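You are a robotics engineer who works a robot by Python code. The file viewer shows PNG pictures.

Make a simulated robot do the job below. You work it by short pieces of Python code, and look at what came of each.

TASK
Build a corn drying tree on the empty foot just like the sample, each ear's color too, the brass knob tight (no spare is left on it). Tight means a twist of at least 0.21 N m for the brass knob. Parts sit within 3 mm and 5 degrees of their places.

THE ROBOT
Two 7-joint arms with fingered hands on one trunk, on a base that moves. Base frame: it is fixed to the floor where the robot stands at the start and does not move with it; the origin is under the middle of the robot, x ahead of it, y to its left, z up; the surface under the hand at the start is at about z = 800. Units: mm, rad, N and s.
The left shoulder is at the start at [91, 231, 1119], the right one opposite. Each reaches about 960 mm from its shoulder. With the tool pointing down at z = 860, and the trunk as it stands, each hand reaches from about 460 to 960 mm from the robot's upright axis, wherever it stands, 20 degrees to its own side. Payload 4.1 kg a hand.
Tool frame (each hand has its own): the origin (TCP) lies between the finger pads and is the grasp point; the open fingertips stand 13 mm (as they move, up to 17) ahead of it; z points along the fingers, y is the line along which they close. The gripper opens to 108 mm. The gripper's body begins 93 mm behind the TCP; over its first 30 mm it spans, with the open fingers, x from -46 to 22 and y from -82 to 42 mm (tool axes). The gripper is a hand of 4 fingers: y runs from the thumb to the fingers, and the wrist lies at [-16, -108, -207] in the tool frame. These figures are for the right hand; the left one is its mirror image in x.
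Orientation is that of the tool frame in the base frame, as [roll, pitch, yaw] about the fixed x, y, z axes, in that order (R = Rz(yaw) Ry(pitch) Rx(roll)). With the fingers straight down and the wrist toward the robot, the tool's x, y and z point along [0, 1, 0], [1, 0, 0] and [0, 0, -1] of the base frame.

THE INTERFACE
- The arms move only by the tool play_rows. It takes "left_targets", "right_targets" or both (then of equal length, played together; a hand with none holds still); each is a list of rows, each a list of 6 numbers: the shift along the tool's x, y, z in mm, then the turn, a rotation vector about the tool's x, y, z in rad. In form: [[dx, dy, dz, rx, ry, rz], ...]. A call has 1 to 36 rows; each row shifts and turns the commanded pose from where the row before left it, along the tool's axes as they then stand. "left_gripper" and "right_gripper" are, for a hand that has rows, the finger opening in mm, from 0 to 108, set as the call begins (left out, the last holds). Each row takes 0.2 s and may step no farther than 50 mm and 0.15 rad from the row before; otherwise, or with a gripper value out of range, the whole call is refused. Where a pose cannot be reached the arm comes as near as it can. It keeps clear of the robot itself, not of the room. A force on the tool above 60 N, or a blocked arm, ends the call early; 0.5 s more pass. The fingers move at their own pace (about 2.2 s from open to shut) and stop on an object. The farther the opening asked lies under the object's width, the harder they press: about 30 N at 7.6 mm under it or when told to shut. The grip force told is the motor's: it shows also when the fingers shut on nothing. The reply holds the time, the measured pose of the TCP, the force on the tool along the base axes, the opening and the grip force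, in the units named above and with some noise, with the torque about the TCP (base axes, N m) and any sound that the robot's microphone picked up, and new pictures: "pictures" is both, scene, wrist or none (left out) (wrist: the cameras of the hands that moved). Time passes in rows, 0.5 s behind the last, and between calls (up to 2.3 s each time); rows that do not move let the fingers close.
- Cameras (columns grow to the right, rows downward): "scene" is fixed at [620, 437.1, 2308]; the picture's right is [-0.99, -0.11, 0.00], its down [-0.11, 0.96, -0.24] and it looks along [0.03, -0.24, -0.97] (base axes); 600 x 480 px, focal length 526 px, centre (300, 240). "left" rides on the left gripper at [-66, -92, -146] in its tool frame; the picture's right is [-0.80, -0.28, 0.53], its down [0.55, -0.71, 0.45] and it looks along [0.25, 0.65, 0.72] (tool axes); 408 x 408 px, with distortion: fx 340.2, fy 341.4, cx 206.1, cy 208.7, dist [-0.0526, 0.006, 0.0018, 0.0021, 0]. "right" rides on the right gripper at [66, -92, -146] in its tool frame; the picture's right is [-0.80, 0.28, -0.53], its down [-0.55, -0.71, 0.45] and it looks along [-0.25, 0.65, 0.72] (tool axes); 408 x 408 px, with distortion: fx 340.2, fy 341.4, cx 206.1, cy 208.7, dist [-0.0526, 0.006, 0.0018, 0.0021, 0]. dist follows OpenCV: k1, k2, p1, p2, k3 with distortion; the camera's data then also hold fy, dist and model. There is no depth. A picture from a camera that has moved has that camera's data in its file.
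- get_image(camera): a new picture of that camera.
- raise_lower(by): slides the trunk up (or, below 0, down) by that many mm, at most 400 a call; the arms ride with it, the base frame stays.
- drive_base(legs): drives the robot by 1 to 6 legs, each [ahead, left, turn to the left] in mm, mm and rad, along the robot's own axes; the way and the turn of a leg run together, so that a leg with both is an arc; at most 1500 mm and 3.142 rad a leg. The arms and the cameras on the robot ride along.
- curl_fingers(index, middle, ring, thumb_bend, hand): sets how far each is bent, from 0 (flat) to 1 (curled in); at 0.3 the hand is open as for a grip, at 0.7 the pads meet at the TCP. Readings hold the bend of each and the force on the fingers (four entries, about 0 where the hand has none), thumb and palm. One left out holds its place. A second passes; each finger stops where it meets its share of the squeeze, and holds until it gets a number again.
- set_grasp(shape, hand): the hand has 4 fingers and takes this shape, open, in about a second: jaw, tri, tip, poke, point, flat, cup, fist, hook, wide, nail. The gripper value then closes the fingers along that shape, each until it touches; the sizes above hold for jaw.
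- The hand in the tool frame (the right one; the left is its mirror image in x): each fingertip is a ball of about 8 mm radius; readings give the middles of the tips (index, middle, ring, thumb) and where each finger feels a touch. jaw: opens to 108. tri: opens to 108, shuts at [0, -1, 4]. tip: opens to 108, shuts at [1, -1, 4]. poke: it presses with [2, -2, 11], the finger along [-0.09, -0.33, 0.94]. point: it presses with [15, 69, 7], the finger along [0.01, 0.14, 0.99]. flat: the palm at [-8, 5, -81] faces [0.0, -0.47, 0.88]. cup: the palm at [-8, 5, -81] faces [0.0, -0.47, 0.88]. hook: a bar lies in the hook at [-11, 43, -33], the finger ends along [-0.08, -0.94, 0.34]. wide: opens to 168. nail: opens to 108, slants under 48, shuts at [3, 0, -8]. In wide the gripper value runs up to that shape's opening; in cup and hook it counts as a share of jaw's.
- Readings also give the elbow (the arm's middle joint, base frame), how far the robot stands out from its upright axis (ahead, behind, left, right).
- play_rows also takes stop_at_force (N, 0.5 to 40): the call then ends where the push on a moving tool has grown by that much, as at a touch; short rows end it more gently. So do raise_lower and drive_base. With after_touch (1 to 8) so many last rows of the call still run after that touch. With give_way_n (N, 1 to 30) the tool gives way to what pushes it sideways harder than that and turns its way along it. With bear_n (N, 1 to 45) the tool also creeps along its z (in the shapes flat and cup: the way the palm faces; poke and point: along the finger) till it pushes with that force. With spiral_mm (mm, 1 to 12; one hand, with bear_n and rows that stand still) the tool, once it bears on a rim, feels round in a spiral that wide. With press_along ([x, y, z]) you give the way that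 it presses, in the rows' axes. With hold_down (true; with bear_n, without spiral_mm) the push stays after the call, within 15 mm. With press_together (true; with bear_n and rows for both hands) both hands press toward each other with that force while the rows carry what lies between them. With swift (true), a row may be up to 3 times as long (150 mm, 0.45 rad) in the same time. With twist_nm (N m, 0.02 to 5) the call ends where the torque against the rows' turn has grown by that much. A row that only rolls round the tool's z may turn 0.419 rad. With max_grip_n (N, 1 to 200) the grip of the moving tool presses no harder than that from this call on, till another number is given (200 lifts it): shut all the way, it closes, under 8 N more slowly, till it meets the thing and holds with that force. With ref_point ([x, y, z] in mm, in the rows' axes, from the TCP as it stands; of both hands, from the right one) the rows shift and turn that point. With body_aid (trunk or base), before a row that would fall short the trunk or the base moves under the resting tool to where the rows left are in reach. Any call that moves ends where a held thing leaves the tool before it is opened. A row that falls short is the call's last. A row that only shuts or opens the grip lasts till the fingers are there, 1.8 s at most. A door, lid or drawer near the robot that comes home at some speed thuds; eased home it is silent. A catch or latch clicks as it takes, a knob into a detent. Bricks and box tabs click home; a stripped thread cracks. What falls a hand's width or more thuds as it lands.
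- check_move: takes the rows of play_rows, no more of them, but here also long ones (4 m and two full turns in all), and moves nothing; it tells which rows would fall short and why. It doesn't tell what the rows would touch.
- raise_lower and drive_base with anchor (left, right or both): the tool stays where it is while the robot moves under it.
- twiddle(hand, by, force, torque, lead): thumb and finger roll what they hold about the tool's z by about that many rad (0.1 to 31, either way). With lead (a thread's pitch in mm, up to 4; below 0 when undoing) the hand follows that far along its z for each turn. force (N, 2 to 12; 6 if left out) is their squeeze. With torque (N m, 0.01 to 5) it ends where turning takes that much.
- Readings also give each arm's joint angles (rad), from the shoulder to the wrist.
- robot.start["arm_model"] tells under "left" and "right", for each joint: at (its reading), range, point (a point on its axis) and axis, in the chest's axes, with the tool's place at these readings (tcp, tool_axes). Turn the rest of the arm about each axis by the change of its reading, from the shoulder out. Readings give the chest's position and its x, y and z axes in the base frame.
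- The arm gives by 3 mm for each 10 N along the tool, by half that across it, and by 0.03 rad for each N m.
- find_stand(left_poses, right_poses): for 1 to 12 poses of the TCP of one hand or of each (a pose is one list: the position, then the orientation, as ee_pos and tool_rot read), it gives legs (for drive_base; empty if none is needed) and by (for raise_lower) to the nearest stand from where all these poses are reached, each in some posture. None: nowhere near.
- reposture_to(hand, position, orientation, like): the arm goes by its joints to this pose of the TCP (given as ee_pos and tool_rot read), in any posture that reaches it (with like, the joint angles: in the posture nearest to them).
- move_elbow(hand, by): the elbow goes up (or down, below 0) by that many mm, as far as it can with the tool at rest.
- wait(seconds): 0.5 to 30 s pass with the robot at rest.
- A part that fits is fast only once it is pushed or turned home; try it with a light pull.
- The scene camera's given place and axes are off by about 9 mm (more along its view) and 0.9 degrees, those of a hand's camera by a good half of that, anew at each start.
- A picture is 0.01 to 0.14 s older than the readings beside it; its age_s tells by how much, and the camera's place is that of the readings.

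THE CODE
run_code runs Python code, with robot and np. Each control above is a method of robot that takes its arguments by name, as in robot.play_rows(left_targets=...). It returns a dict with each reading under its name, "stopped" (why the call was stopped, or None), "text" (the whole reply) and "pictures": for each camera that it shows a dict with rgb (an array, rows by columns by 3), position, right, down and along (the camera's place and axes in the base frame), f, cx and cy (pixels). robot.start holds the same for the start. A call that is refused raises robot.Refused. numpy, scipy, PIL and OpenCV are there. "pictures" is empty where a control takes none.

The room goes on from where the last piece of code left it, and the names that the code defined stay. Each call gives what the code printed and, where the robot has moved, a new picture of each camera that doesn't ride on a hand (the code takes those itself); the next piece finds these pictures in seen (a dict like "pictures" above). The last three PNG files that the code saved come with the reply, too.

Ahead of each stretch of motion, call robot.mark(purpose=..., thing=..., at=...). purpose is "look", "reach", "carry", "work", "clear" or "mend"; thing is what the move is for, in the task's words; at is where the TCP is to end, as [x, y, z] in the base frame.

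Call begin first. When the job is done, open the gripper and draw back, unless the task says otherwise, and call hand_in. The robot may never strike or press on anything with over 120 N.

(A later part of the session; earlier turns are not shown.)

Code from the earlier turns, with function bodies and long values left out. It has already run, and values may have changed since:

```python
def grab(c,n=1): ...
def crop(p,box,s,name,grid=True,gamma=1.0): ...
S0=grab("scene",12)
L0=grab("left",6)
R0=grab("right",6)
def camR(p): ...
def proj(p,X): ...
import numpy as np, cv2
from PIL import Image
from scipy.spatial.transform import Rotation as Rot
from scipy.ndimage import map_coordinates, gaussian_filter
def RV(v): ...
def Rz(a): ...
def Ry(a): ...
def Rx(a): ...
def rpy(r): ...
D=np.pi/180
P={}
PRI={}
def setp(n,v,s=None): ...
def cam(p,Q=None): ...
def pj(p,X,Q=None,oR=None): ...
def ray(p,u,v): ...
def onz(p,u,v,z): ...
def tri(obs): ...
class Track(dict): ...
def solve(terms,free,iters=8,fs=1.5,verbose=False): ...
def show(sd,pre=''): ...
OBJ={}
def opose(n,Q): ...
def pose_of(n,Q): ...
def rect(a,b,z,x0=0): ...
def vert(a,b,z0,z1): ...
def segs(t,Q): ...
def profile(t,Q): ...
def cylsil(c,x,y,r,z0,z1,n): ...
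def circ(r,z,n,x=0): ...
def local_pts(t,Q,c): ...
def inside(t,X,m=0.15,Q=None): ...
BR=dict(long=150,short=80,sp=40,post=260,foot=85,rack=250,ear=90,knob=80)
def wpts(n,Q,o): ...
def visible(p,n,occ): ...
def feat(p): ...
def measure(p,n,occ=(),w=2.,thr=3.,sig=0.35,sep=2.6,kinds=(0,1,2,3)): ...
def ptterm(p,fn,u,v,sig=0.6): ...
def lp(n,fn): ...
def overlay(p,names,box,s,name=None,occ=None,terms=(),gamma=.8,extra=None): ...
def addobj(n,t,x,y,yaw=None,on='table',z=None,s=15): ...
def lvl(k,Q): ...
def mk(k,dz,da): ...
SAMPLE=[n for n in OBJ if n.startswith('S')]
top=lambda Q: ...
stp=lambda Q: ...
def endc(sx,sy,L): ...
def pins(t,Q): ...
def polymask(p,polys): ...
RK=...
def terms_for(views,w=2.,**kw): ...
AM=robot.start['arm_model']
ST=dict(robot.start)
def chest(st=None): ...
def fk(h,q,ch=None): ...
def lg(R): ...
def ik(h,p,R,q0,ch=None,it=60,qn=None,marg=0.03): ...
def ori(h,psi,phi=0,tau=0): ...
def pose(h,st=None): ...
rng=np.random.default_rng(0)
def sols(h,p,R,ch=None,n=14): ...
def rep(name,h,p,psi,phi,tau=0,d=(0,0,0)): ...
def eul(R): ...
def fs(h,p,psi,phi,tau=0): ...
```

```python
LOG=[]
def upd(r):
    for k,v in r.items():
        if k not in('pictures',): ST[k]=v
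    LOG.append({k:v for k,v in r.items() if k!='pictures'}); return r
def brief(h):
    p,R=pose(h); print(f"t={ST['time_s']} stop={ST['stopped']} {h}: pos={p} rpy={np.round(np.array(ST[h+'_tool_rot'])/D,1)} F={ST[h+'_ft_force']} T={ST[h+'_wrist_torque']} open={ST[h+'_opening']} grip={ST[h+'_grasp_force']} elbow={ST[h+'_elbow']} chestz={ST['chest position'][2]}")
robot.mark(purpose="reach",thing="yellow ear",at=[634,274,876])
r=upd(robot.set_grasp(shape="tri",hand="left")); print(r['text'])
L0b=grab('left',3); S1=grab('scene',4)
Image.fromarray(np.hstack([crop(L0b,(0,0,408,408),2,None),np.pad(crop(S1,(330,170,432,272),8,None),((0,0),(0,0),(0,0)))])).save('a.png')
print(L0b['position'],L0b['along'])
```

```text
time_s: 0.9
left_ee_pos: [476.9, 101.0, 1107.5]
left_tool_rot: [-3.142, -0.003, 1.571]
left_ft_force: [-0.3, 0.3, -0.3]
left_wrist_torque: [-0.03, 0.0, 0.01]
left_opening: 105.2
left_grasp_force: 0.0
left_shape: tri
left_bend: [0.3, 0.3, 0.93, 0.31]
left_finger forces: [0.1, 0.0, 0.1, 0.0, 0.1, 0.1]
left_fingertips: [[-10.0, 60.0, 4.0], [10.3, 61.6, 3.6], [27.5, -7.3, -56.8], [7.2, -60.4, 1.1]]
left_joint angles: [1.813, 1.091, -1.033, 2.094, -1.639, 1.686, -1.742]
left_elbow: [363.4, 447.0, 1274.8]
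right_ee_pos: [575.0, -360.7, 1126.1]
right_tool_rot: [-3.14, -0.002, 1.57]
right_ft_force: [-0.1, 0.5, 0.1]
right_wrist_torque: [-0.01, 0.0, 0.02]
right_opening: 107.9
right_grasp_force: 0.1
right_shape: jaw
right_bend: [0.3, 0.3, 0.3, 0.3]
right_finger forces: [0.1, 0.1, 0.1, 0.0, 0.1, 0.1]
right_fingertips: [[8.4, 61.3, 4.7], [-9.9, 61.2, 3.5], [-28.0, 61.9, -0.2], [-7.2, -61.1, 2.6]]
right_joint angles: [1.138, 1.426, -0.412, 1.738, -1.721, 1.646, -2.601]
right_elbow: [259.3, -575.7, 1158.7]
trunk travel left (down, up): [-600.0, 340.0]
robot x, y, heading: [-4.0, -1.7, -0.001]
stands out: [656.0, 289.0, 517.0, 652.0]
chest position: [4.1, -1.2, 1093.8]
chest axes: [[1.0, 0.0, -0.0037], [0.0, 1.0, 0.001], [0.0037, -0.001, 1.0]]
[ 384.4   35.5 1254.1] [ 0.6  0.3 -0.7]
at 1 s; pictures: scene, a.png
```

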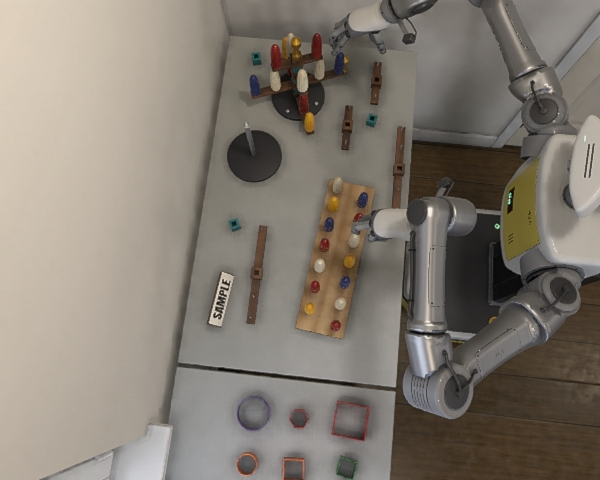

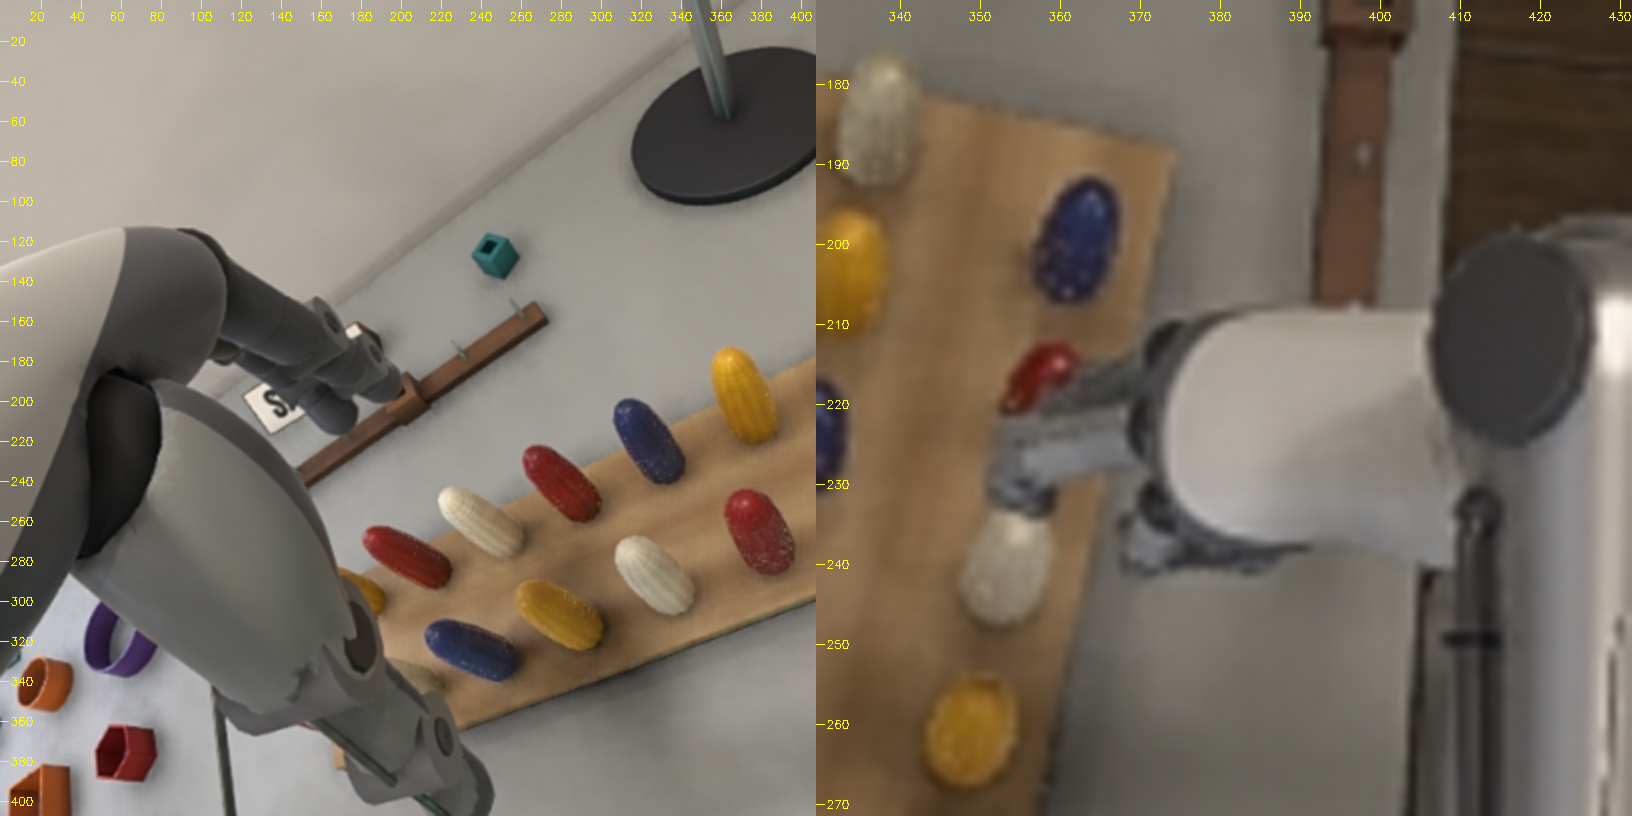

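```python
lib4 = r'''
WALLX,WALLY=1002.,-660.
def chain(pts,r0,r1=None,step=7.):
    pts=np.array(pts,float); out=[]; L=np.r_[0,np.cumsum(np.linalg.norm(np.diff(pts,axis=0),axis=1))]; r1=r0 if r1 is None else r1
    for s in np.linspace(0,L[-1],max(2,int(L[-1]/step)+1)):
        out.append([np.interp(s,L,pts[:,k]) for k in range(3)]+[r0+(r1-r0)*s/L[-1]])
    return out
def finger(x,xm,ytip):
    m=np.array([33.,-70.]); a=np.arctan2(ytip-33,74)-np.arctan2(28,74); c,s=np.cos(a),np.sin(a); rot=lambda v:m+np.array([c*v[0]+s*v[1],-s*v[0]+c*v[1]])
    p,d=rot((33,25)),rot((36,52))
    return chain([(xm,33,-70),((x+xm)/2,*p),(x,*d),(x,ytip,4)],11,8)
def hand_spheres(h,op,shape='tri'):
    y=op/2+8
    S=finger(9.5,13,y); n1=len(S)
    S+=finger(-10,-8,y) if shape!='tip' else chain([(-8,33,-70),(-9,36,-29),(-10,9,-32),(-10,-7,-57)],10,8)
    S+=finger(-28,-28,y) if shape=='jaw' else chain([(-28,30,-70),(-28,34,-29),(-28,9,-32),(-28,-7,-57)],10,8)
    k=op/108; S+=chain([(-2,-44-8*k,-55),(-2-3*k,-30-28*k,-24),(1-8*k,-y,3)],12,8); nf=len(S)
    S+=chain([(0,-45,-100),(-2,-44-8*k,-60)],22,14)
    for x in(6,-10,-27): S+=chain([(x,22,-80),(x,-15,-100),(x*.7-5,-50,-125)],19,24,12)
    S+=chain([(-16,-55,-135),(-16,-80,-168)],36,36,12)+[(-16,-108,-207,48)]
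    S+=chain([(-16,-75,-163),(-16,-140,-250)],36,36,20)
    S+=[(66,-92,-146,14),(70,-101,-156,20)]+chain([(66,-100,-158),(10,-90,-178)],12)
    S=np.array(S,float)
    if h=='left': S[:,0]*=-1
    return S,nf
def sbox(X,c,hf):
    d=np.abs(X-c)-hf; return np.linalg.norm(np.maximum(d,0),axis=-1)+np.minimum(d.max(-1),0)
def scyl(X,x,r,z0,z1):
    a=np.hypot(X[:,0]-x,X[:,1])-r; b=np.abs(X[:,2]-(z0+z1)/2)-(z1-z0)/2
    return np.hypot(np.maximum(a,0),np.maximum(b,0))+np.minimum(np.maximum(a,b),0)
def sdf(t,X):
    Q=P
    if t in('long','short'):
        d=np.minimum(sbox(X,[0,0,Q['bar.hh']/2],[Q['bar.hw'],Q['bar.hw'],Q['bar.hh']/2]),sbox(X,[0,0,Q['bar.at']/2],[Q['bar.L'+t[0]],Q['bar.aw'],Q['bar.at']/2]))
        for x in pins(t,Q): d=np.minimum(d,scyl(X,x,2,0,Q['bar.at']+Q['bar.ph']))
        return d
    if t=='sp': return sbox(X,[0,0,Q['sp.h']/2],[Q['sp.hw'],Q['sp.hw'],Q['sp.h']/2])
    if t=='post': return np.minimum(sbox(X,[0,0,Q['post.h']/2],[7,7,Q['post.h']/2]),scyl(X,0,4,0,Q['post.h']+Q['post.sh']))
    if t=='foot': return scyl(X,0,Q['foot.r'],0,17)
    if t=='rack': return sbox(X,[0,0,7],[Q['rack.a'],Q['rack.b'],7])
    zz,rr=profile(t,Q); z=np.linspace(zz[0],zz[-1],40); r=np.interp(z,zz,rr); rho=np.hypot(X[:,0],X[:,1])
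    d=np.hypot(np.maximum(rho[:,None]-r,0),X[:,2,None]-z).min(1); ins=(X[:,2]>0)&(X[:,2]<zz[-1])&(rho<np.interp(X[:,2],zz,rr))
    return np.where(ins,rho-np.interp(X[:,2],zz,rr),d)
EXTRA=[('sign',np.array([905,262,820.]),np.array([30,90,25.]))]
def clearance(S,skip=(),names=None):
    X,r=S[:,:3],S[:,3]; out={}
    out['table']=(sbox(X,[680,0,P['tab.z']-20],[306,1500,20])-r); out['wallx']=WALLX-X[:,0]-r; out['wally']=X[:,1]-WALLY-r
    for n,c,hf in EXTRA: out[n]=sbox(X,c,hf)-r
    for n in (LIVE if names is None else names):
        if n in skip: continue
        t,R=pose_of(n,P); ty=OBJ[n]['t']
        if (np.linalg.norm(X-t,axis=1)-r).min()>BR[ty]+70: continue
        out[n]=sdf(ty,(X-t)@R)-r
    return out
def arm_spheres(pts):
    return np.array(chain([pts[2],pts[3]],55,60,40)+[(*pts[3],74)]+chain([pts[3],pts[4]],60,52,30)+chain([pts[4],pts[5]],48,44,25))
def held_spheres(held):
    if held is None: return np.zeros((0,4))
    S=[]
    for ty,t,R in held:
        if ty=='ear': s=chain([(0,0,13),(0,0,60)],15,14)+chain([(0,0,65),(0,0,86)],13,10)
        elif ty=='sp': s=[(a,b,c,7.5) for a in(-8,8) for b in(-8,8) for c in(7.5,22)]
        elif ty=='knob': s=chain([(0,0,12),(0,0,50)],12)
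        else:
            L=P['bar.L'+ty[0]]; s=chain([(-L+4,7,5.5),(L-4,7,5.5)],5.5)+chain([(-L+4,-7,5.5),(L-4,-7,5.5)],5.5)+[(0,0,16,16)]
            for x in pins(ty,P): s+=chain([(x,0,12),(x,0,41)],2.5)
        s=np.array(s,float); s[:,:3]=s[:,:3]@R.T+t; S.append(s)
    return np.vstack(S)
def body(h,p,R,op,q=None,ch=None,shape=None):
    S,nf=hand_spheres(h,op,shape or ST[h+'_shape']); S=S.copy(); S[:,:3]=S[:,:3]@R.T+p
    if q is not None: S=np.vstack([S,arm_spheres(fk(h,q,ch)[2])])
    return S,nf
def check(h,poses,op,skip=(),held=None,hskip=(),q0=None,ch=None,shape=None,n=6,other=True,quiet=False):
    q=np.array(ST[h+'_joint angles'] if q0 is None else q0); worst={}; me=0; els=[]
    oh='left' if h=='right' else 'right'; O,_=body(oh,*pose(oh),ST[oh+'_opening'],ST[oh+'_joint angles'])
    if HELD[oh] is not None:
        Hs=held_spheres(HELD[oh]); Hs[:,:3]=Hs[:,:3]@pose(oh)[1].T+pose(oh)[0]; O=np.vstack([O,Hs])
    Hs=held_spheres(held)
    for i,(p,R) in enumerate(poses):
        q,e,a,pts=ik(h,p,R,q,ch,it=25); me=max(me,e); els.append(pts[3])
        S,nf=body(h,p,R,op[i] if np.ndim(op) else op,q,ch,shape); c=clearance(S,skip); nh=len(hand_spheres(h,50,shape or ST[h+'_shape'])[0])
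        A=S
        if len(Hs):
            Hw=Hs.copy(); Hw[:,:3]=Hs[:,:3]@R.T+p; A=np.vstack([S,Hw])
            for k,v in clearance(Hw,tuple(skip)+tuple(hskip)).items():
                if k not in hskip: c['held/'+k]=v
        if other: c['otherarm']=(np.linalg.norm(A[:,None,:3]-O[None,:,:3],axis=2)-A[:,None,3]-O[None,:,3]).min(1)
        for k,v in c.items():
            j=int(np.argmin(v)); part='' if k.startswith('held') else 'fing' if j<nf else 'hand' if j<nh else 'arm'
            if k not in worst or v[j]<worst[k][0]: worst[k]=(v[j],i,part)
    w=sorted(worst.items(),key=lambda kv:kv[1][0])[:n]
    if not quiet: print(f'{len(poses)} rows, ikerr {me:.1f}, q_end {np.round(q,1)}, elbow {np.round(els[-1])} |',', '.join(f'{k}:{v[0]:.0f}@{v[1]}{v[2]}' for k,v in w))
    return q,w,me
def mkpath(p0,R0,wps,Rs=None,rad=60,v=40,w=0.12,acc=11,vend=0,span=(0,1)):
    """wps: positions; Rs: final rotation, or a list with one rotation (or None) for each waypoint"""
    W=[np.array(p0,float)]+[np.array(x,float) for x in wps]; pts=[W[0]]; key=[0]
    for i in range(1,len(W)-1):
        a,b=W[i-1]-W[i],W[i+1]-W[i]; la,lb=np.linalg.norm(a),np.linalg.norm(b); rr=rad[i-1] if np.ndim(rad) else rad
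        ra=min(rr,la*(.5 if i>1 else .95)); rb=min(rr,lb*(.5 if i<len(W)-2 else .95)); A,B=W[i]+a/la*ra,W[i]+b/lb*rb
        for k,t in enumerate(np.linspace(0,1,13)):
            pts.append((1-t)**2*A+2*t*(1-t)*W[i]+t*t*B)
            if k==6: key.append(len(pts)-1)
    pts.append(W[-1]); key.append(len(pts)-1); pts=np.array(pts); L=np.r_[0,np.cumsum(np.linalg.norm(np.diff(pts,axis=0),axis=1)+1e-6)]
    u=np.linspace(0,1,401); X=np.stack([np.interp(u*L[-1],L,pts[:,k]) for k in range(3)],1)
    if Rs is None: Rs=R0
    if isinstance(Rs,list): ks=[(0,R0)]+[(L[key[i+1]]/L[-1],R) for i,R in enumerate(Rs) if R is not None]
    else: ks=[(0,R0),(span[0]+1e-9,R0),(span[1],Rs)]
    if ks[-1][0]<1: ks.append((1,ks[-1][1]))
    def Rat(s):
        for (s0,Ra),(s1,Rb) in zip(ks[:-1],ks[1:]):
            if s<=s1+1e-12:
                t=np.clip((s-s0)/max(s1-s0,1e-9),0,1); t=.5*t+.5*t*t*(3-2*t); return RV(lg(Rb@Ra.T)*t)@Ra
        return ks[-1][1]
    Rr=[Rat(s) for s in u]
    ds=np.array([max(np.linalg.norm(X[i+1]-X[i]),np.linalg.norm(lg(Rr[i+1]@Rr[i].T))*v/w) for i in range(400)])+1e-9; Sx=np.r_[0,np.cumsum(ds)]
    vv=np.minimum(v,np.minimum(np.sqrt(2*acc*Sx+1),np.sqrt(2*acc*(Sx[-1]-Sx)+1+vend**2))); Tt=np.r_[0,np.cumsum(ds/((vv[1:]+vv[:-1])/2))]
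    n=max(1,int(np.ceil(Tt[-1]))); uu=np.interp(np.arange(1,n+1)/n*Tt[-1],Tt,u)
    return [(np.array([np.interp(s,u,X[:,k]) for k in range(3)]),Rat(s)) for s in uu]
def torows(p0,R0,poses):
    rows=[]
    for p,R in poses:
        rows.append([round(float(x),4) for x in np.r_[R0.T@(p-p0),lg(R0.T@R)]]); p0,R0=p,R
    return rows
HELD=dict(left=None,right=None)
def plan(h,wps,Rs=None,**kw): return mkpath(*pose(h),wps,Rs,**kw)
def play(h,poses,grip=None,still=0,start=None,**kw):
    p0,R0=pose(h) if start is None else start; rows=torows(p0,R0,poses)+[[0.]*6]*still
    for k in range(0,len(rows),36):
        a={h+'_targets':rows[k:k+36]}
        if grip is not None and k==0: a[h+'_gripper']=grip
        r=upd(robot.play_rows(**a,**kw))
        if r['stopped']: break
    brief(h)
    if poses: print('   err',pose(h)[0]-poses[-1][0],lg(pose(h)[1]@poses[-1][1].T)/D)
    ex=[l for l in r['text'].split('\n') if not any(l.startswith(s) for s in('left_','right_','time_s','trunk travel','robot x','stands out','chest '))]
    if ex: print('   ',ex)
    return r
IMG={}
def snap(h,n=3,free=True):
    p=grab(h,n); p['id']='i%d'%len(IMG); IMG[p['id']]=p
    if h!='scene':
        p['tcp'],p['Rt']=pose(h); p['op']=ST[h+'_opening']; p['tips']=np.array(ST[h+'_fingertips']); p['shape']=ST[h+'_shape']
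        if free:
            for k in('tx','ty','tz'): setp(p['id']+'.'+k,0,.2)
            for k in('rx','ry','rz'): setp(p['id']+'.'+k,0,.07)
    return p
'''
open('lib4.py','w').write(lib4); exec(lib4)
NK=9
for i,(z,r) in enumerate([(0,13),(6,13),(16,7),(26,5),(34,7),(40,11),(47,13),(55,10),(60,1)]): setp('knob.z%d'%i,z,5); setp('knob.r%d'%i,r,3)
X=onz(S0,345,59,850); print(X,onz(R0,168,379,815))
addobj('knob','knob',608,-500)
OBJ['Sk']=dict(t='knob',fn=lambda Q:(np.array([Q['SF.x'],Q['SF.y'],lvl(3,Q)+Q['bar.hh']]),np.eye(3)))
LIVE=list(OBJ)
def xyz(n): return pose_of(n,P)[0]
tg=xyz('f6')+[0,0,65.5]; Rg=ori('left',-97,0)
ps=plan('left',[tg+[-10,-10,150],tg+[0,0,55]],Rg)
check('left',ps,50); print(robot.check_move(left_targets=torows(*pose('left'),ps))['text'])
check('left',mkpath(*ps[-1],[tg]),50,skip=['f6'])
S,_=hand_spheres('left',105); Sw=S[:,:3]@pose('left')[1].T+pose('left')[0]
def drawS(p,S,box,s):
    im=crop(p,box,s,None); o,R=cam(p); uv=(pj(p,S[:,:3])-box[:2]+.5)*s; z=(S[:,:3]-o)@R[:,2]
    for a,r,zz in zip(uv,S[:,3],z):
        if zz>30: cv2.circle(im,(int(a[0]),int(a[1])),int(r*p['f']/zz*s),(0,255,0),1)
    return im
A=np.vstack([body(h,*pose(h),107,ST[h+'_joint angles'])[0] for h in('left','right')])
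Image.fromarray(drawS(S1,A,(300,0,600,430),3)).save('a.png'); Image.fromarray(drawS(L0b,body('left',*pose('left'),105)[0],(0,0,408,408),2)).save('b.png')
```

```text
[ 600.8 -507.2  850. ] [ 602.8 -490.3  815. ]
12 rows, ikerr 0.1, q_end [ 1.3  1.3 -1.1  1.8 -1.8  1.1 -2.4], elbow [ 302.  552. 1159.] | f6:29@11fing, n6:46@11fing, n5:50@11fing, f5:53@11fing, n4:94@11fing, f4:105@11fing
every row is in reach
left fingertips at the last pose, as now bent (base frame): [[692.0, 258.0, 933.0], [694.0, 278.0, 933.0], [628.0, 303.0, 994.0], [573.0, 290.0, 935.0]]
5 rows, ikerr 0.0, q_end [ 1.2  1.3 -1.2  1.8 -1.9  1.  -2.4], elbow [ 306.  552. 1137.] | n6:26@4fing, n5:31@4fing, f5:41@4fing, RK:53@4fing, table:67@4fing, n4:83@4fing
at 1 s; pictures: scene, a.png, b.png
```

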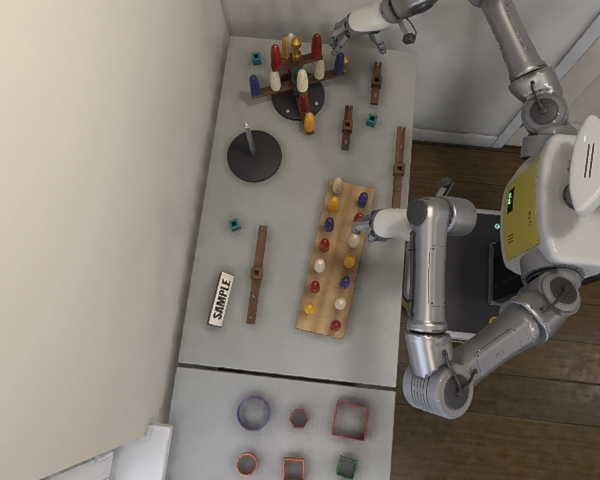

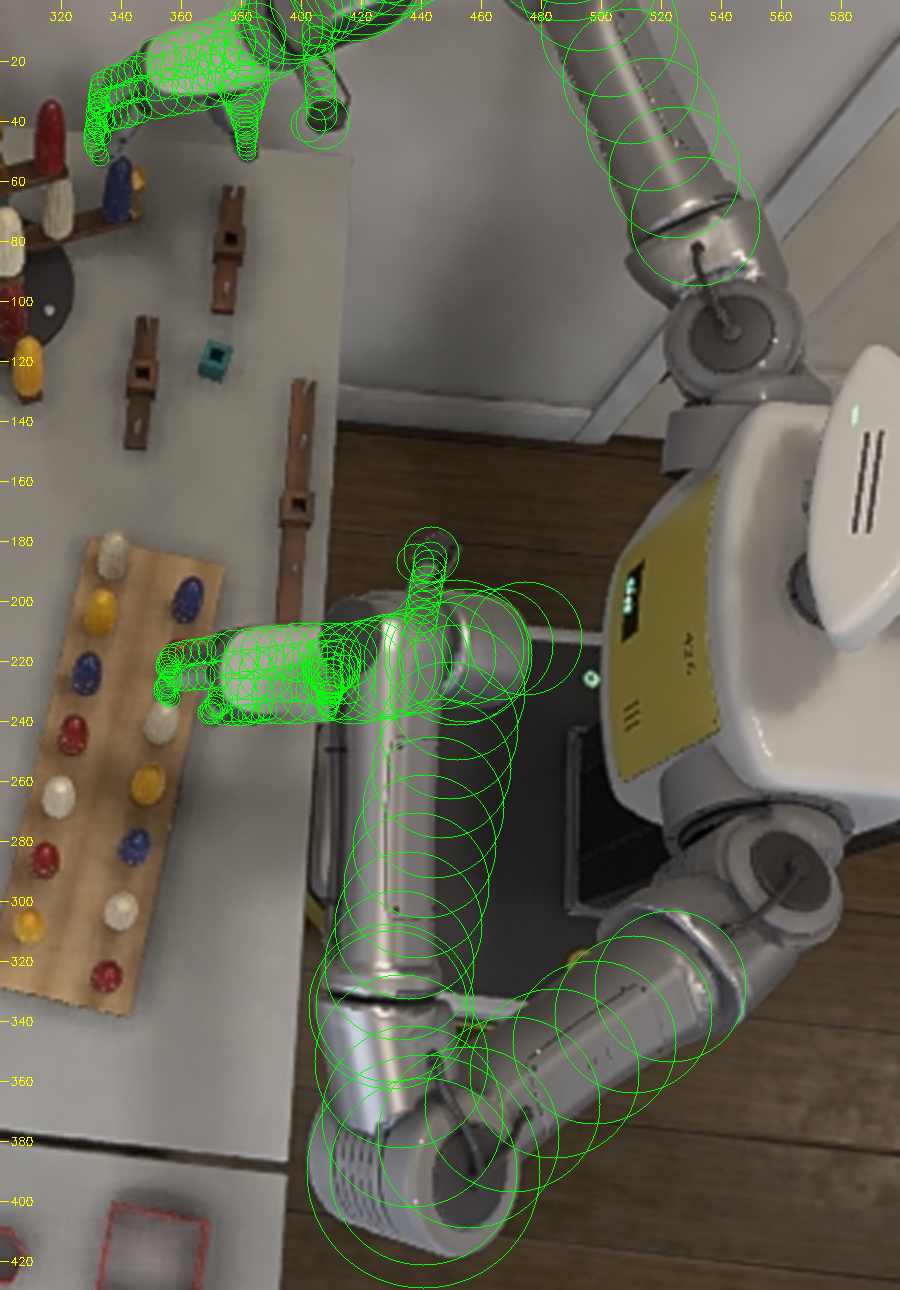

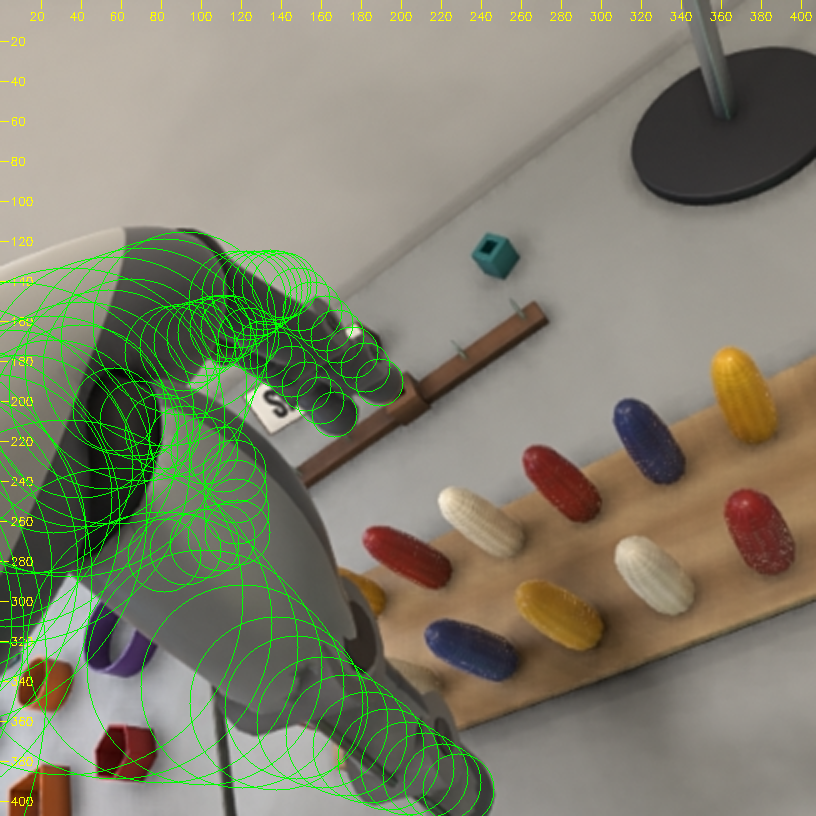

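```python
lib5=r'''
def arm_spheres(pts,ax):
    a,b=ax[4],ax[5]; s=np.linalg.lstsq(np.c_[a,-b],pts[5]-pts[4],rcond=None)[0]; w=pts[4]+a*s[0]; u=(w-pts[5])/np.linalg.norm(w-pts[5])
    return np.array(chain([pts[2],pts[3]],50,55,40)+[(*pts[3],74)]+chain([pts[3],pts[4]],60,48,30)+chain([pts[4],w],40,38,20)+chain([w+u*8,pts[5]-u*5],40,40,15))
def hand_spheres(h,op,shape='tri'):
    y=op/2+8
    S=finger(9.5,13,y)
    S+=finger(-10,-8,y) if shape!='tip' else chain([(-8,33,-70),(-9,34,-29),(-10,9,-32),(-10,-7,-57)],10,8)
    S+=finger(-28,-28,y) if shape=='jaw' else chain([(-28,30,-70),(-28,34,-29),(-28,9,-32),(-28,-7,-57)],10,8)
    k=op/108; S+=chain([(2,-36-6*k,-55),(-2*k,-28-27*k,-22),(1-8*k,-y,3)],14,8); nf=len(S)
    S+=chain([(2,-28,-92),(2,-36-6*k,-60)],22,16)
    for x in(6,-10,-29): S+=chain([(x,24,-80),(x,-12,-100),(x*.7-5,-48,-125)],19,24,12)
    S+=chain([(-16,-55,-137),(-16,-80,-170)],34,36,12)+[(-16,-108,-207,42)]
    S+=[(66,-92,-146,12),(70,-101,-156,20)]+chain([(66,-100,-158),(10,-90,-178)],12)
    S=np.array(S,float)
    if h=='left': S[:,0]*=-1
    return S,nf
def body(h,p,R,op,q=None,ch=None,shape=None):
    S,nf=hand_spheres(h,op,shape or ST[h+'_shape']); S=S.copy(); S[:,:3]=S[:,:3]@R.T+p
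    if q is not None: f=fk(h,q,ch); S=np.vstack([S,arm_spheres(f[2],f[3])])
    return S,nf
'''
open('lib5.py','w').write(lib5); exec(lib5)
q,_,_=check('left',ps,50)
robot.mark(purpose="reach",thing="yellow ear",at=tg.round().tolist())
r=play('left',ps,grip=50)
print(ST['left_joint angles'],np.round(q,2).tolist(),ST['left_fingertips'])
A1=snap('left'); overlay(A1,LIVE,(0,0,408,408),2.5 and 3,'a.png');
```

```text
12 rows, ikerr 0.1, q_end [ 1.3  1.3 -1.1  1.8 -1.8  1.1 -2.4], elbow [ 302.  552. 1159.] | f6:29@11fing, n6:46@11fing, n5:50@11fing, f5:53@11fing, n4:94@11fing, f4:105@11fing
t=4.4 stop=None left: pos=[632.3 274.5 935.9] rpy=[-179.9    0.    82.8] F=[-0.2, -0.6, -0.1] T=[0.01, -0.03, -0.01] open=48.3 grip=0.0 elbow=[303.1, 550.9, 1157.0] chestz=1094.4
   err [-1.8  0.3 -0.5] [ 0.   0.1 -0.2]
    ["left joints allow a turn about the tool's z of: [0.349, -5.934]"]
[1.283, 1.347, -1.115, 1.817, -1.854, 1.089, -2.412] [1.29, 1.35, -1.12, 1.81, -1.85, 1.09, -2.42] [[-9.1, 33.0, 4.4], [10.0, 32.0, 3.1], [27.2, -8.3, -59.8], [3.0, -33.6, 2.3]]
at 4 s; pictures: scene, a.png
```

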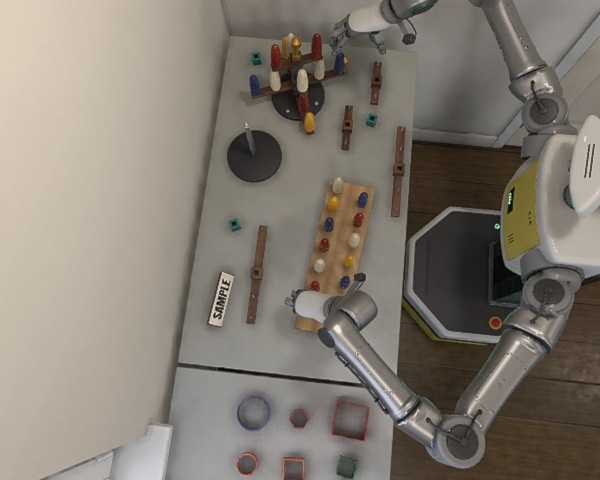

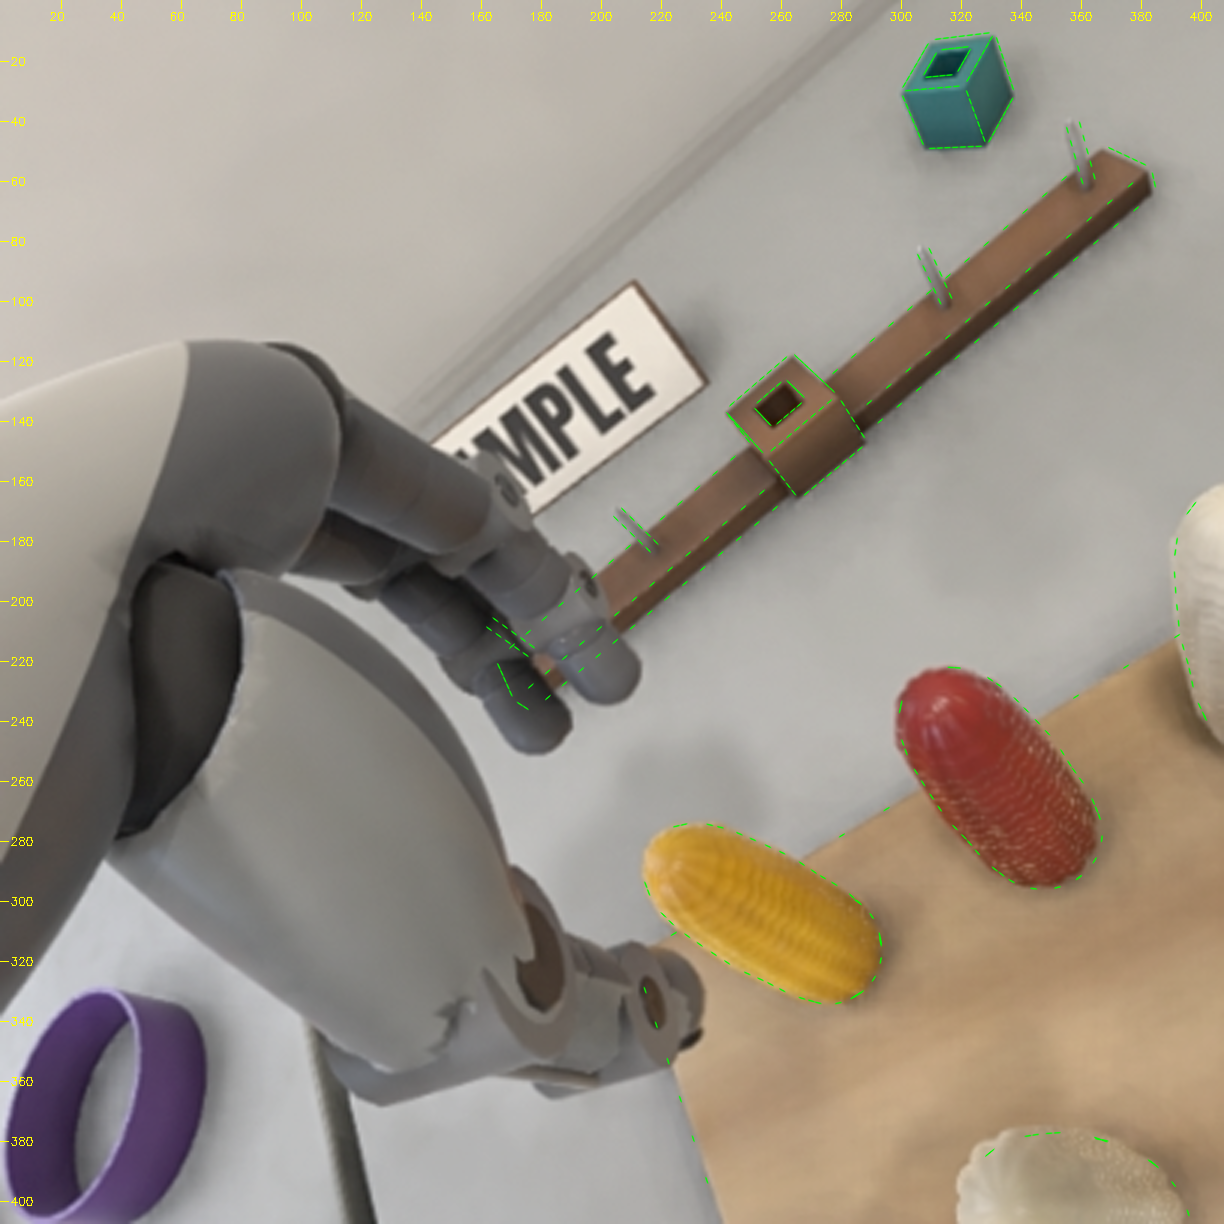

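```python
lib6=r'''
STATIC=np.array([(0,125),(60,108),(105,112),(120,130),(150,145),(150,200),(148,228),(170,278),(192,305),(200,368),(128,372),(132,408),(0,408)])
def handmask(p,marg=3):
    h=p['cam']; m=np.zeros((408,408),np.uint8); poly=STATIC.copy()
    if h=='right': poly[:,0]=411-poly[:,0]
    cv2.fillPoly(m,[poly.astype(np.int32)],1); sx=-1 if h=='left' else 1; tp=p['tips']*[sx,1,1]; S=[]
    for k,xm in((0,13),(1,-8)):
        if tp[k,2]>-20:
            f=np.array(finger(tp[k,0],xm,tp[k,1])); f[:,2]+=np.linspace(0,tp[k,2]-4,len(f)); f[:-2,3]+=1.5; S+=list(f)
    k=(-tp[3,1]-8)/54; S+=chain([(2,-36-6*k,-55),(tp[3,0]+1,tp[3,1]-15+14*k,-14),tp[3]],13.5,8.5,4)
    S=np.array(S); S[:,0]*=sx; X=S[:,:3]@p['Rt'].T+p['tcp']; o,R=cam(p); uv=pj(p,X); z=(X-o)@R[:,2]
    for a,r,zz in zip(uv,S[:,3],z): cv2.circle(m,(int(round(a[0])),int(round(a[1]))),int(round(r*340/zz*1.04+marg)),1,-1)
    p['mask']=m; return m
def tipterm(p,k,a0,a1,w=3.,sig=.5):
    h=p['cam']; nm=f'{h}tip{k}'
    if nm+'.x' not in P:
        for c in 'xyz': setp(nm+'.'+c,0,.7)
    if 'tip.r' not in P: setp('tip.r',8,.5)
    ang=np.linspace(a0,a1,10)*D
    def pts(Q):
        o,R=cam(p,Q); c=p['tcp']+p['Rt']@(p['tips'][k]+np.array([Q[nm+'.'+c] for c in 'xyz']))
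        d=c-o; L=np.linalg.norm(d); d/=L; e1=R[:,0]-d*(d@R[:,0]); e1/=np.linalg.norm(e1); e2=np.cross(d,e1); r=Q['tip.r']/np.sqrt(1-(Q['tip.r']/L)**2)
        return pj(p,c+r*(np.cos(ang)[:,None]*e1+np.sin(ang)[:,None]*e2),Q),pj(p,c,Q)
    uv,c=pts(P); nr=(uv-c)/np.linalg.norm(uv-c,axis=1)[:,None]; s=np.arange(-w-1,w+1.01,.25); q=uv[:,None]+nr[:,None]*s[None,:,None]
    pr=np.stack([map_coordinates(f,[q[...,1],q[...,0]],order=1,mode='nearest') for f in feat(p)],-1); g=np.linalg.norm(pr[:,6:]-pr[:,:-6],axis=2); j=g.argmax(1); ok=g.max(1)>10; q=(uv+nr*s[3:-3][j,None])
    def f(Q): return (((pts(Q)[0]-q)*nr).sum(1)/sig)[ok]
    f.q=q[ok]; f.p=p; f.n=nm; f.sg=sig; return f
def rms(T): return float(np.sqrt(np.mean(np.concatenate([f(P)*f.sg for f in T])**2)))
'''
open('lib6.py','w').write(lib6); exec(lib6)
L0b['tcp'],L0b['Rt']=pose('left',LOG[0]); L0b['tips']=np.array(LOG[0]['left_fingertips'])
for p,h in((L0,'left'),(R0,'right')):
    p['tcp'],p['Rt']=pose(h,robot.start); p['tips']=np.array(robot.start[h+'_fingertips']); p['id']='s'+h
    for k in('tx','ty','tz'): setp(p['id']+'.'+k,0,.2)
    for k in('rx','ry','rz'): setp(p['id']+'.'+k,0,.07)
handmask(A1)
S2=grab('scene',8); polymask(S2,[[(327,20),(327,50),(335,56),(350,42),(378,55),(420,48),(420,0),(340,0)],[(282,295),(300,286),(335,290),(355,270),(380,290),(420,400),(330,345),(285,318)]])
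ALL=LIVE=[n for n in OBJ]
NOK=[n for n in ALL if n not in('knob','Sk')]
def tipterms(): return [tipterm(A1,0,-20,130),tipterm(A1,1,0,130),tipterm(A1,3,-70,20),tipterm(L0,0,0,120),tipterm(L0,1,10,130),tipterm(L0,3,-50,50),tipterm(R0,0,70,190)]
V0=[(S0,['f5','f6','n5','n6','n4','RK']),(S2,NOK),(R0,SAMPLE+['F','post','sh2','spB']),(L0,['F','post','spC','lg2','RK']+list(RK)),(A1,['spC','lg2','f6','f5','f4','n5','RK'])]
for w in(2.5,1.5):
    T=terms_for(V0,w)+tipterms(); sd=solve(T,list(P),iters=3); print(w,rms(T))
show(sd)
overlay(A1,ALL,(140,0,408,408),3,"a.png",terms=T);
```

```text
2.5 0.5419569434691763
1.5 0.4095637573839715
scene: tx=-1.87(1.32) ty=-10.07(1.93) tz=-15.42(1.48) rx=-0.51(0.07) ry=-0.81(0.04) rz=0.64(0.06)
left: tx=1.95(0.50) ty=0.40(0.49) tz=-4.26(0.89) rx=-0.30(0.06) ry=-0.06(0.07) rz=0.12(0.07)
right: tx=-3.36(0.68) ty=-2.34(0.61) tz=3.75(0.92) rx=0.06(0.09) ry=0.28(0.08) rz=-0.22(0.08)
tab: z=799.75(1.02)
bar: hw=15.76(0.05) hh=27.96(0.14) ho=7.32(0.08) aw=11.59(0.06) at=10.99(0.13) Ll=145.67(0.23) Ls=73.49(0.15) p1=67.85(0.11) p2=129.79(0.18) pr=2.09(0.10) ph=30.01(5.00)
sp: hw=13.79(0.05) h=30.03(0.13)
post: w=6.77(0.06) h=216.23(0.48) sr=3.58(0.21) sh=17.74(0.50)
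foot: r=84.17(0.13) t=10.74(0.25)
rack: a=70.28(0.11) b=228.68(0.34) h=13.52(0.34)
ear: h=95.96(0.34) r0=10.00(1.50) r1=12.68(0.07) r2=14.24(0.05) r3=14.97(0.07) r4=14.51(0.07) r5=14.44(0.05) r6=13.35(0.06) r7=12.18(0.05) r8=10.67(0.11) r9=7.77(0.18) r10=4.74(0.32) r11=1.09(0.86)
lg1: x=409.94(0.67) y=-172.38(0.63) yaw=89.75(0.14)
lg2: x=799.09(0.80) y=187.69(0.47) yaw=89.74(0.09)
sh1: x=498.22(0.84) y=-461.46(1.09) yaw=89.43(0.27)
sh2: x=576.62(0.74) y=-300.53(0.57) yaw=89.88(0.16)
spA: x=887.39(1.37) y=-507.20(0.98) yaw=14.18(3.71)
spB: x=503.06(0.74) y=-327.53(0.65) yaw=-15.76(0.92)
spC: x=882.64(0.88) y=49.48(0.45) yaw=28.28(0.51)
F: x=853.23(0.87) y=-178.04(0.49) yaw=19.05(0.66)
SF: x=740.63(0.87) y=-395.22(0.63) yaw=21.75(0.07) dz=8.09(0.28)
bar: ps=57.93(0.10)
f0: x=589.35(0.70) y=-92.07(0.55)
f1: x=597.22(0.66) y=-30.58(0.42)
f2: x=604.44(0.65) y=30.92(0.41)
f3: x=611.99(0.66) y=92.22(0.43)
f4: x=619.88(0.64) y=153.88(0.44)
f5: x=627.09(0.66) y=215.04(0.46)
f6: x=634.92(0.68) y=276.67(0.50)
n0: x=513.45(0.66) y=-52.51(0.60)
n1: x=521.08(0.63) y=8.99(0.43)
n2: x=528.91(0.62) y=70.69(0.44)
n3: x=536.43(0.63) y=131.90(0.47)
n4: x=544.17(0.64) y=193.22(0.50)
n5: x=551.88(0.64) y=254.41(0.51)
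n6: x=559.25(0.75) y=316.07(0.69)
RK: x=573.30(0.63) y=112.49(0.47) yaw=-7.06(0.07)
i0: tx=-0.29(0.17) ty=0.61(0.16) tz=0.08(0.18) rx=-0.03(0.06) ry=-0.02(0.05) rz=0.02(0.05)
sleft: tx=0.35(0.17) ty=-0.58(0.16) tz=-0.07(0.18) rx=0.03(0.06) ry=0.03(0.05) rz=-0.02(0.05)
sright: tx=0.01(0.20) ty=0.01(0.20) tz=-0.02(0.20) rx=-0.02(0.07) ry=-0.00(0.07) rz=-0.00(0.07)
lefttip0: x=0.63(0.42) y=0.41(0.53) z=-0.04(0.57)
tip: r=8.12(0.18)
lefttip1: x=-0.76(0.44) y=0.37(0.52) z=0.06(0.56)
lefttip3: x=-0.43(0.47) y=-0.78(0.51) z=-0.23(0.63)
righttip0: x=0.63(0.56) y=-0.10(0.60) z=0.35(0.62)
at 4 s; pictures: a.png
```

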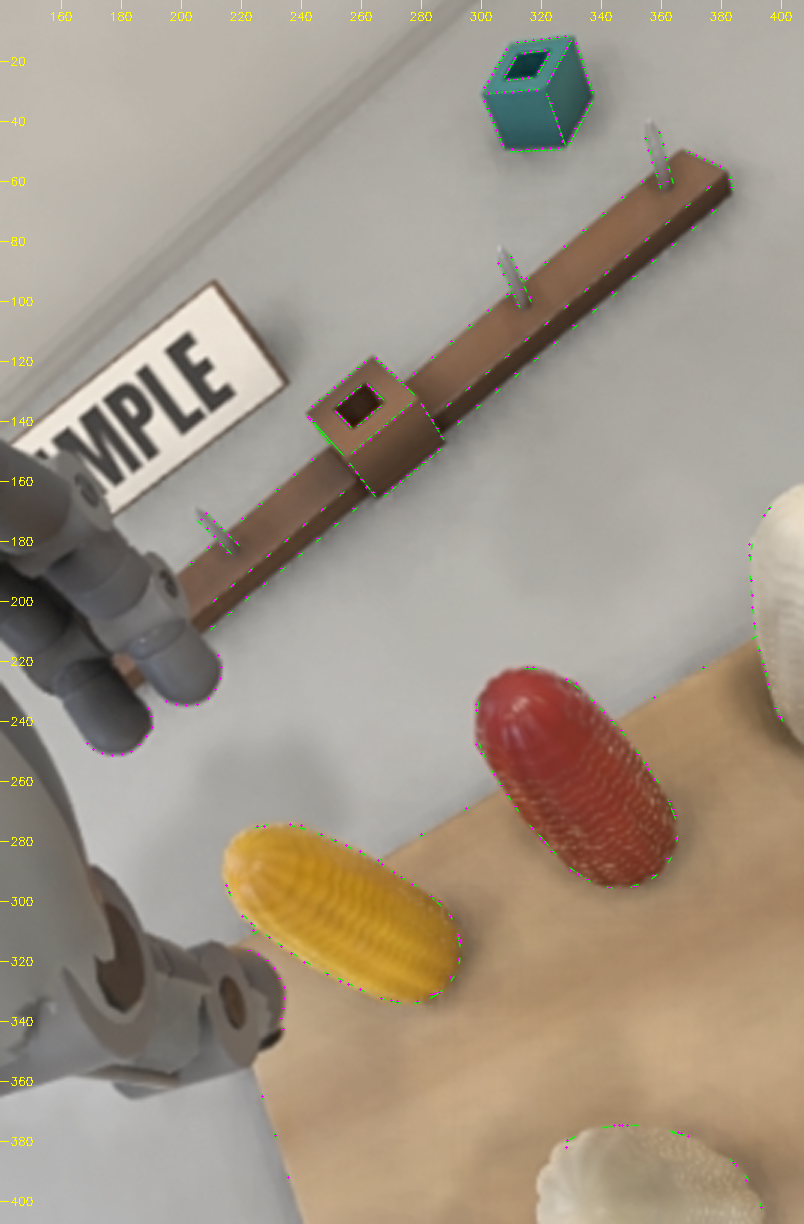

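```python
for n in list(PRI):
    if n.split('.')[0] in('i0','sleft','sright') and n.split('.')[1][0]=='t': PRI[n]=(0,.4)
_snap=snap
def snap(h,n=3):
    p=_snap(h,n)
    if h!='scene':
        for k in('tx','ty','tz'): PRI[p['id']+'.'+k]=(0,.4)
        handmask(p)
    return p
def fing(h): print('   tips',ST[h+'_fingertips'],'ff',ST[h+'_finger forces'],{k:v for k,v in LOG[-1].items() if 'touch' in k})
Rg=ori('left',-97,0); tg=xyz('f6')+[0,0,65.5]-Rg@[0.4,0.7,0]
r=play('left',plan('left',[tg+[0,0,35],tg],Rg,v=20,acc=7))
A2=snap('left'); fing('left')
print(Rg.T@(xyz('f6')-pose('left')[0]))
overlay(A2,ALL,(100,0,408,408),3,"a.png");
```

```text
t=6.0 stop=None left: pos=[634.1 275.5 879.3] rpy=[-179.9    0.    82.8] F=[0.3, -0.2, -0.4] T=[-0.02, 0.01, 0.0] open=48.3 grip=0.1 elbow=[308.4, 552.7, 1135.0] chestz=1094.4
   err [-0.1 -0.9  0.5] [ 0.   0.1 -0.2]
    ["left joints allow a turn about the tool's z of: [0.349, -5.76]"]
   tips [[-9.1, 33.0, 4.4], [10.0, 32.0, 3.1], [27.2, -8.3, -59.8], [3.0, -33.6, 2.3]] ff [0.0, 0.0, 0.0, 0.1, 0.0, 0.1] {}
[ 1.3  0.7 66. ]
at 6 s; pictures: scene, a.png
```

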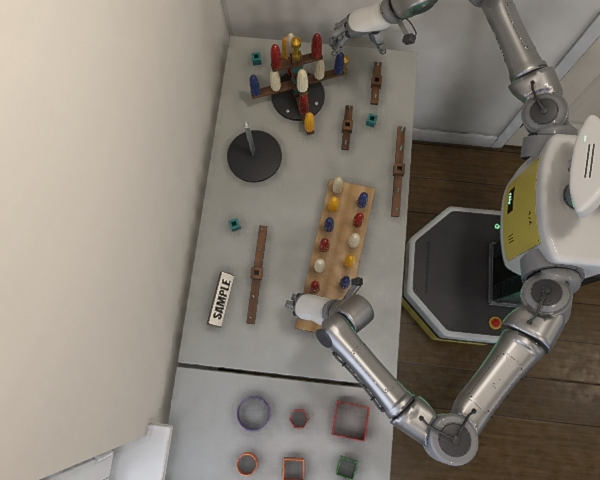

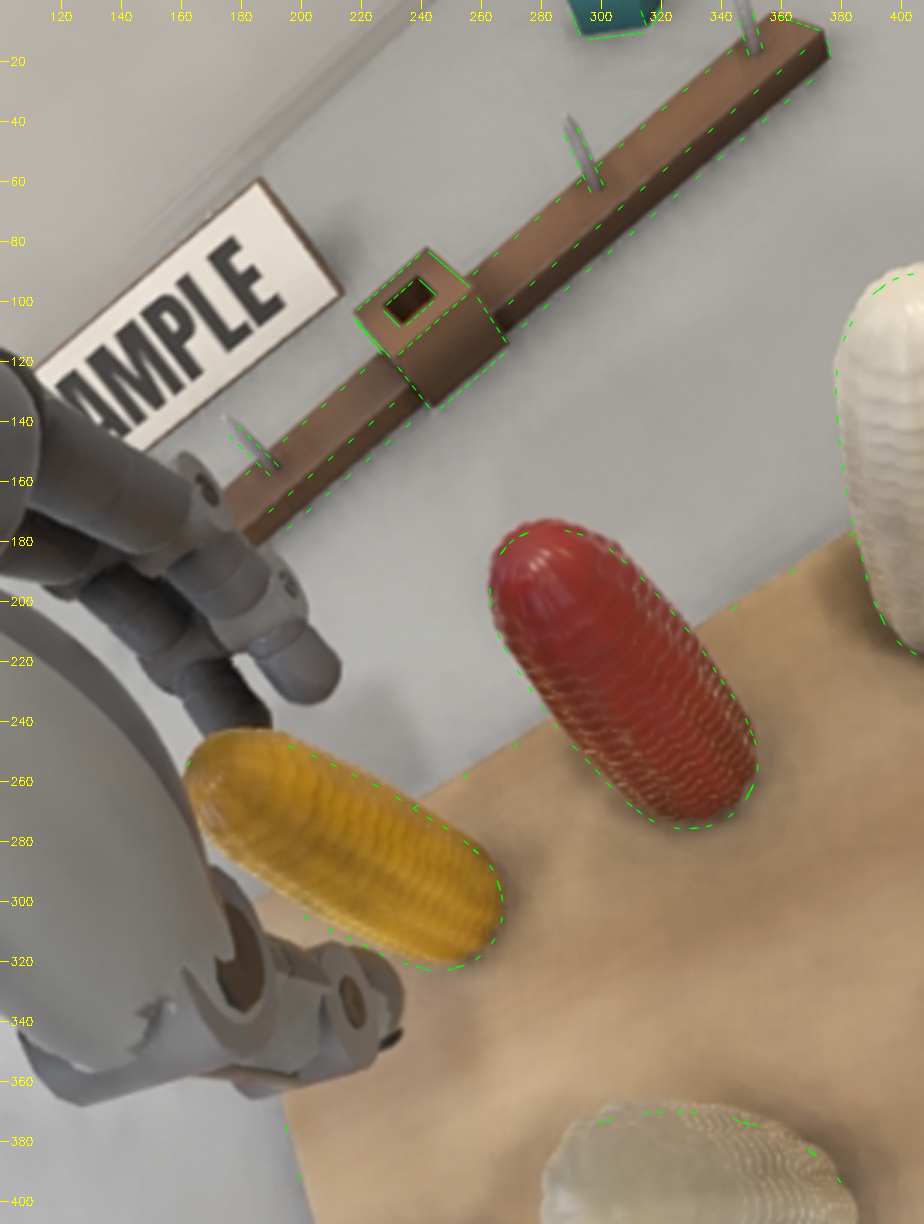

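```python
V0.append((A2,['lg2','f6','f5','f4','n5','RK']))
for w in(3,1.5):
    T=terms_for(V0,w)+tipterms()+[tipterm(A2,0,-20,130),tipterm(A2,3,-70,20)]; sd=solve(T,list(P),iters=3); print(w,rms(T))
for pre in('left','right','tab','i','sleft','f6','lg2','rack','ear'): show(sd,pre)
def intool(p,X):
    """where a world point lies in the true tool frame of picture p"""
    i=p['id']; dr=RV(np.array([P[i+'.rx'],P[i+'.ry'],P[i+'.rz']])*D); t=p['tcp']+np.array([P[i+'.tx'],P[i+'.ty'],P[i+'.tz']]); return (dr@p['Rt']).T@(X-t)
print(intool(A2,xyz('f6')))
overlay(A2,ALL,(100,0,408,408),3,"a.png",terms=T);
```

```text
3 0.6589621087569143
1.5 0.4036167114930459
left: tx=1.50(0.50) ty=0.86(0.51) tz=-3.23(0.90) rx=-0.39(0.06) ry=0.01(0.06) rz=0.06(0.06)
lefttip0: x=0.84(0.42) y=0.37(0.52) z=0.13(0.56)
lefttip1: x=-0.70(0.44) y=-0.18(0.51) z=-0.00(0.55)
lefttip3: x=-0.81(0.45) y=-0.18(0.50) z=-0.63(0.61)
right: tx=-3.20(0.74) ty=-2.11(0.68) tz=5.08(0.92) rx=0.11(0.09) ry=0.26(0.08) rz=-0.26(0.08)
righttip0: x=0.80(0.55) y=-0.22(0.60) z=0.49(0.61)
tab: z=798.06(0.99)
i0: tx=0.01(0.25) ty=0.53(0.24) tz=0.19(0.26) rx=-0.07(0.05) ry=0.01(0.05) rz=0.02(0.04)
i1: tx=-0.93(0.25) ty=0.61(0.24) tz=-0.41(0.27) rx=0.01(0.05) ry=-0.00(0.05) rz=0.03(0.04)
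sleft: tx=1.00(0.27) ty=-1.04(0.25) tz=0.23(0.30) rx=0.06(0.05) ry=0.01(0.05) rz=-0.04(0.05)
f6: x=635.41(0.72) y=277.23(0.50)
lg2: x=800.09(0.84) y=188.25(0.43) yaw=89.83(0.08)
rack: a=70.33(0.11) b=228.96(0.34) h=13.76(0.30)
ear: h=95.79(0.34) r0=8.99(0.54) r1=12.69(0.07) r2=14.26(0.05) r3=15.01(0.06) r4=14.54(0.06) r5=14.51(0.06) r6=13.34(0.06) r7=12.25(0.05) r8=10.86(0.10) r9=8.01(0.17) r10=5.10(0.26) r11=0.50(1.50)
[ 1.4  2.3 67.1]
at 6 s; pictures: a.png
```

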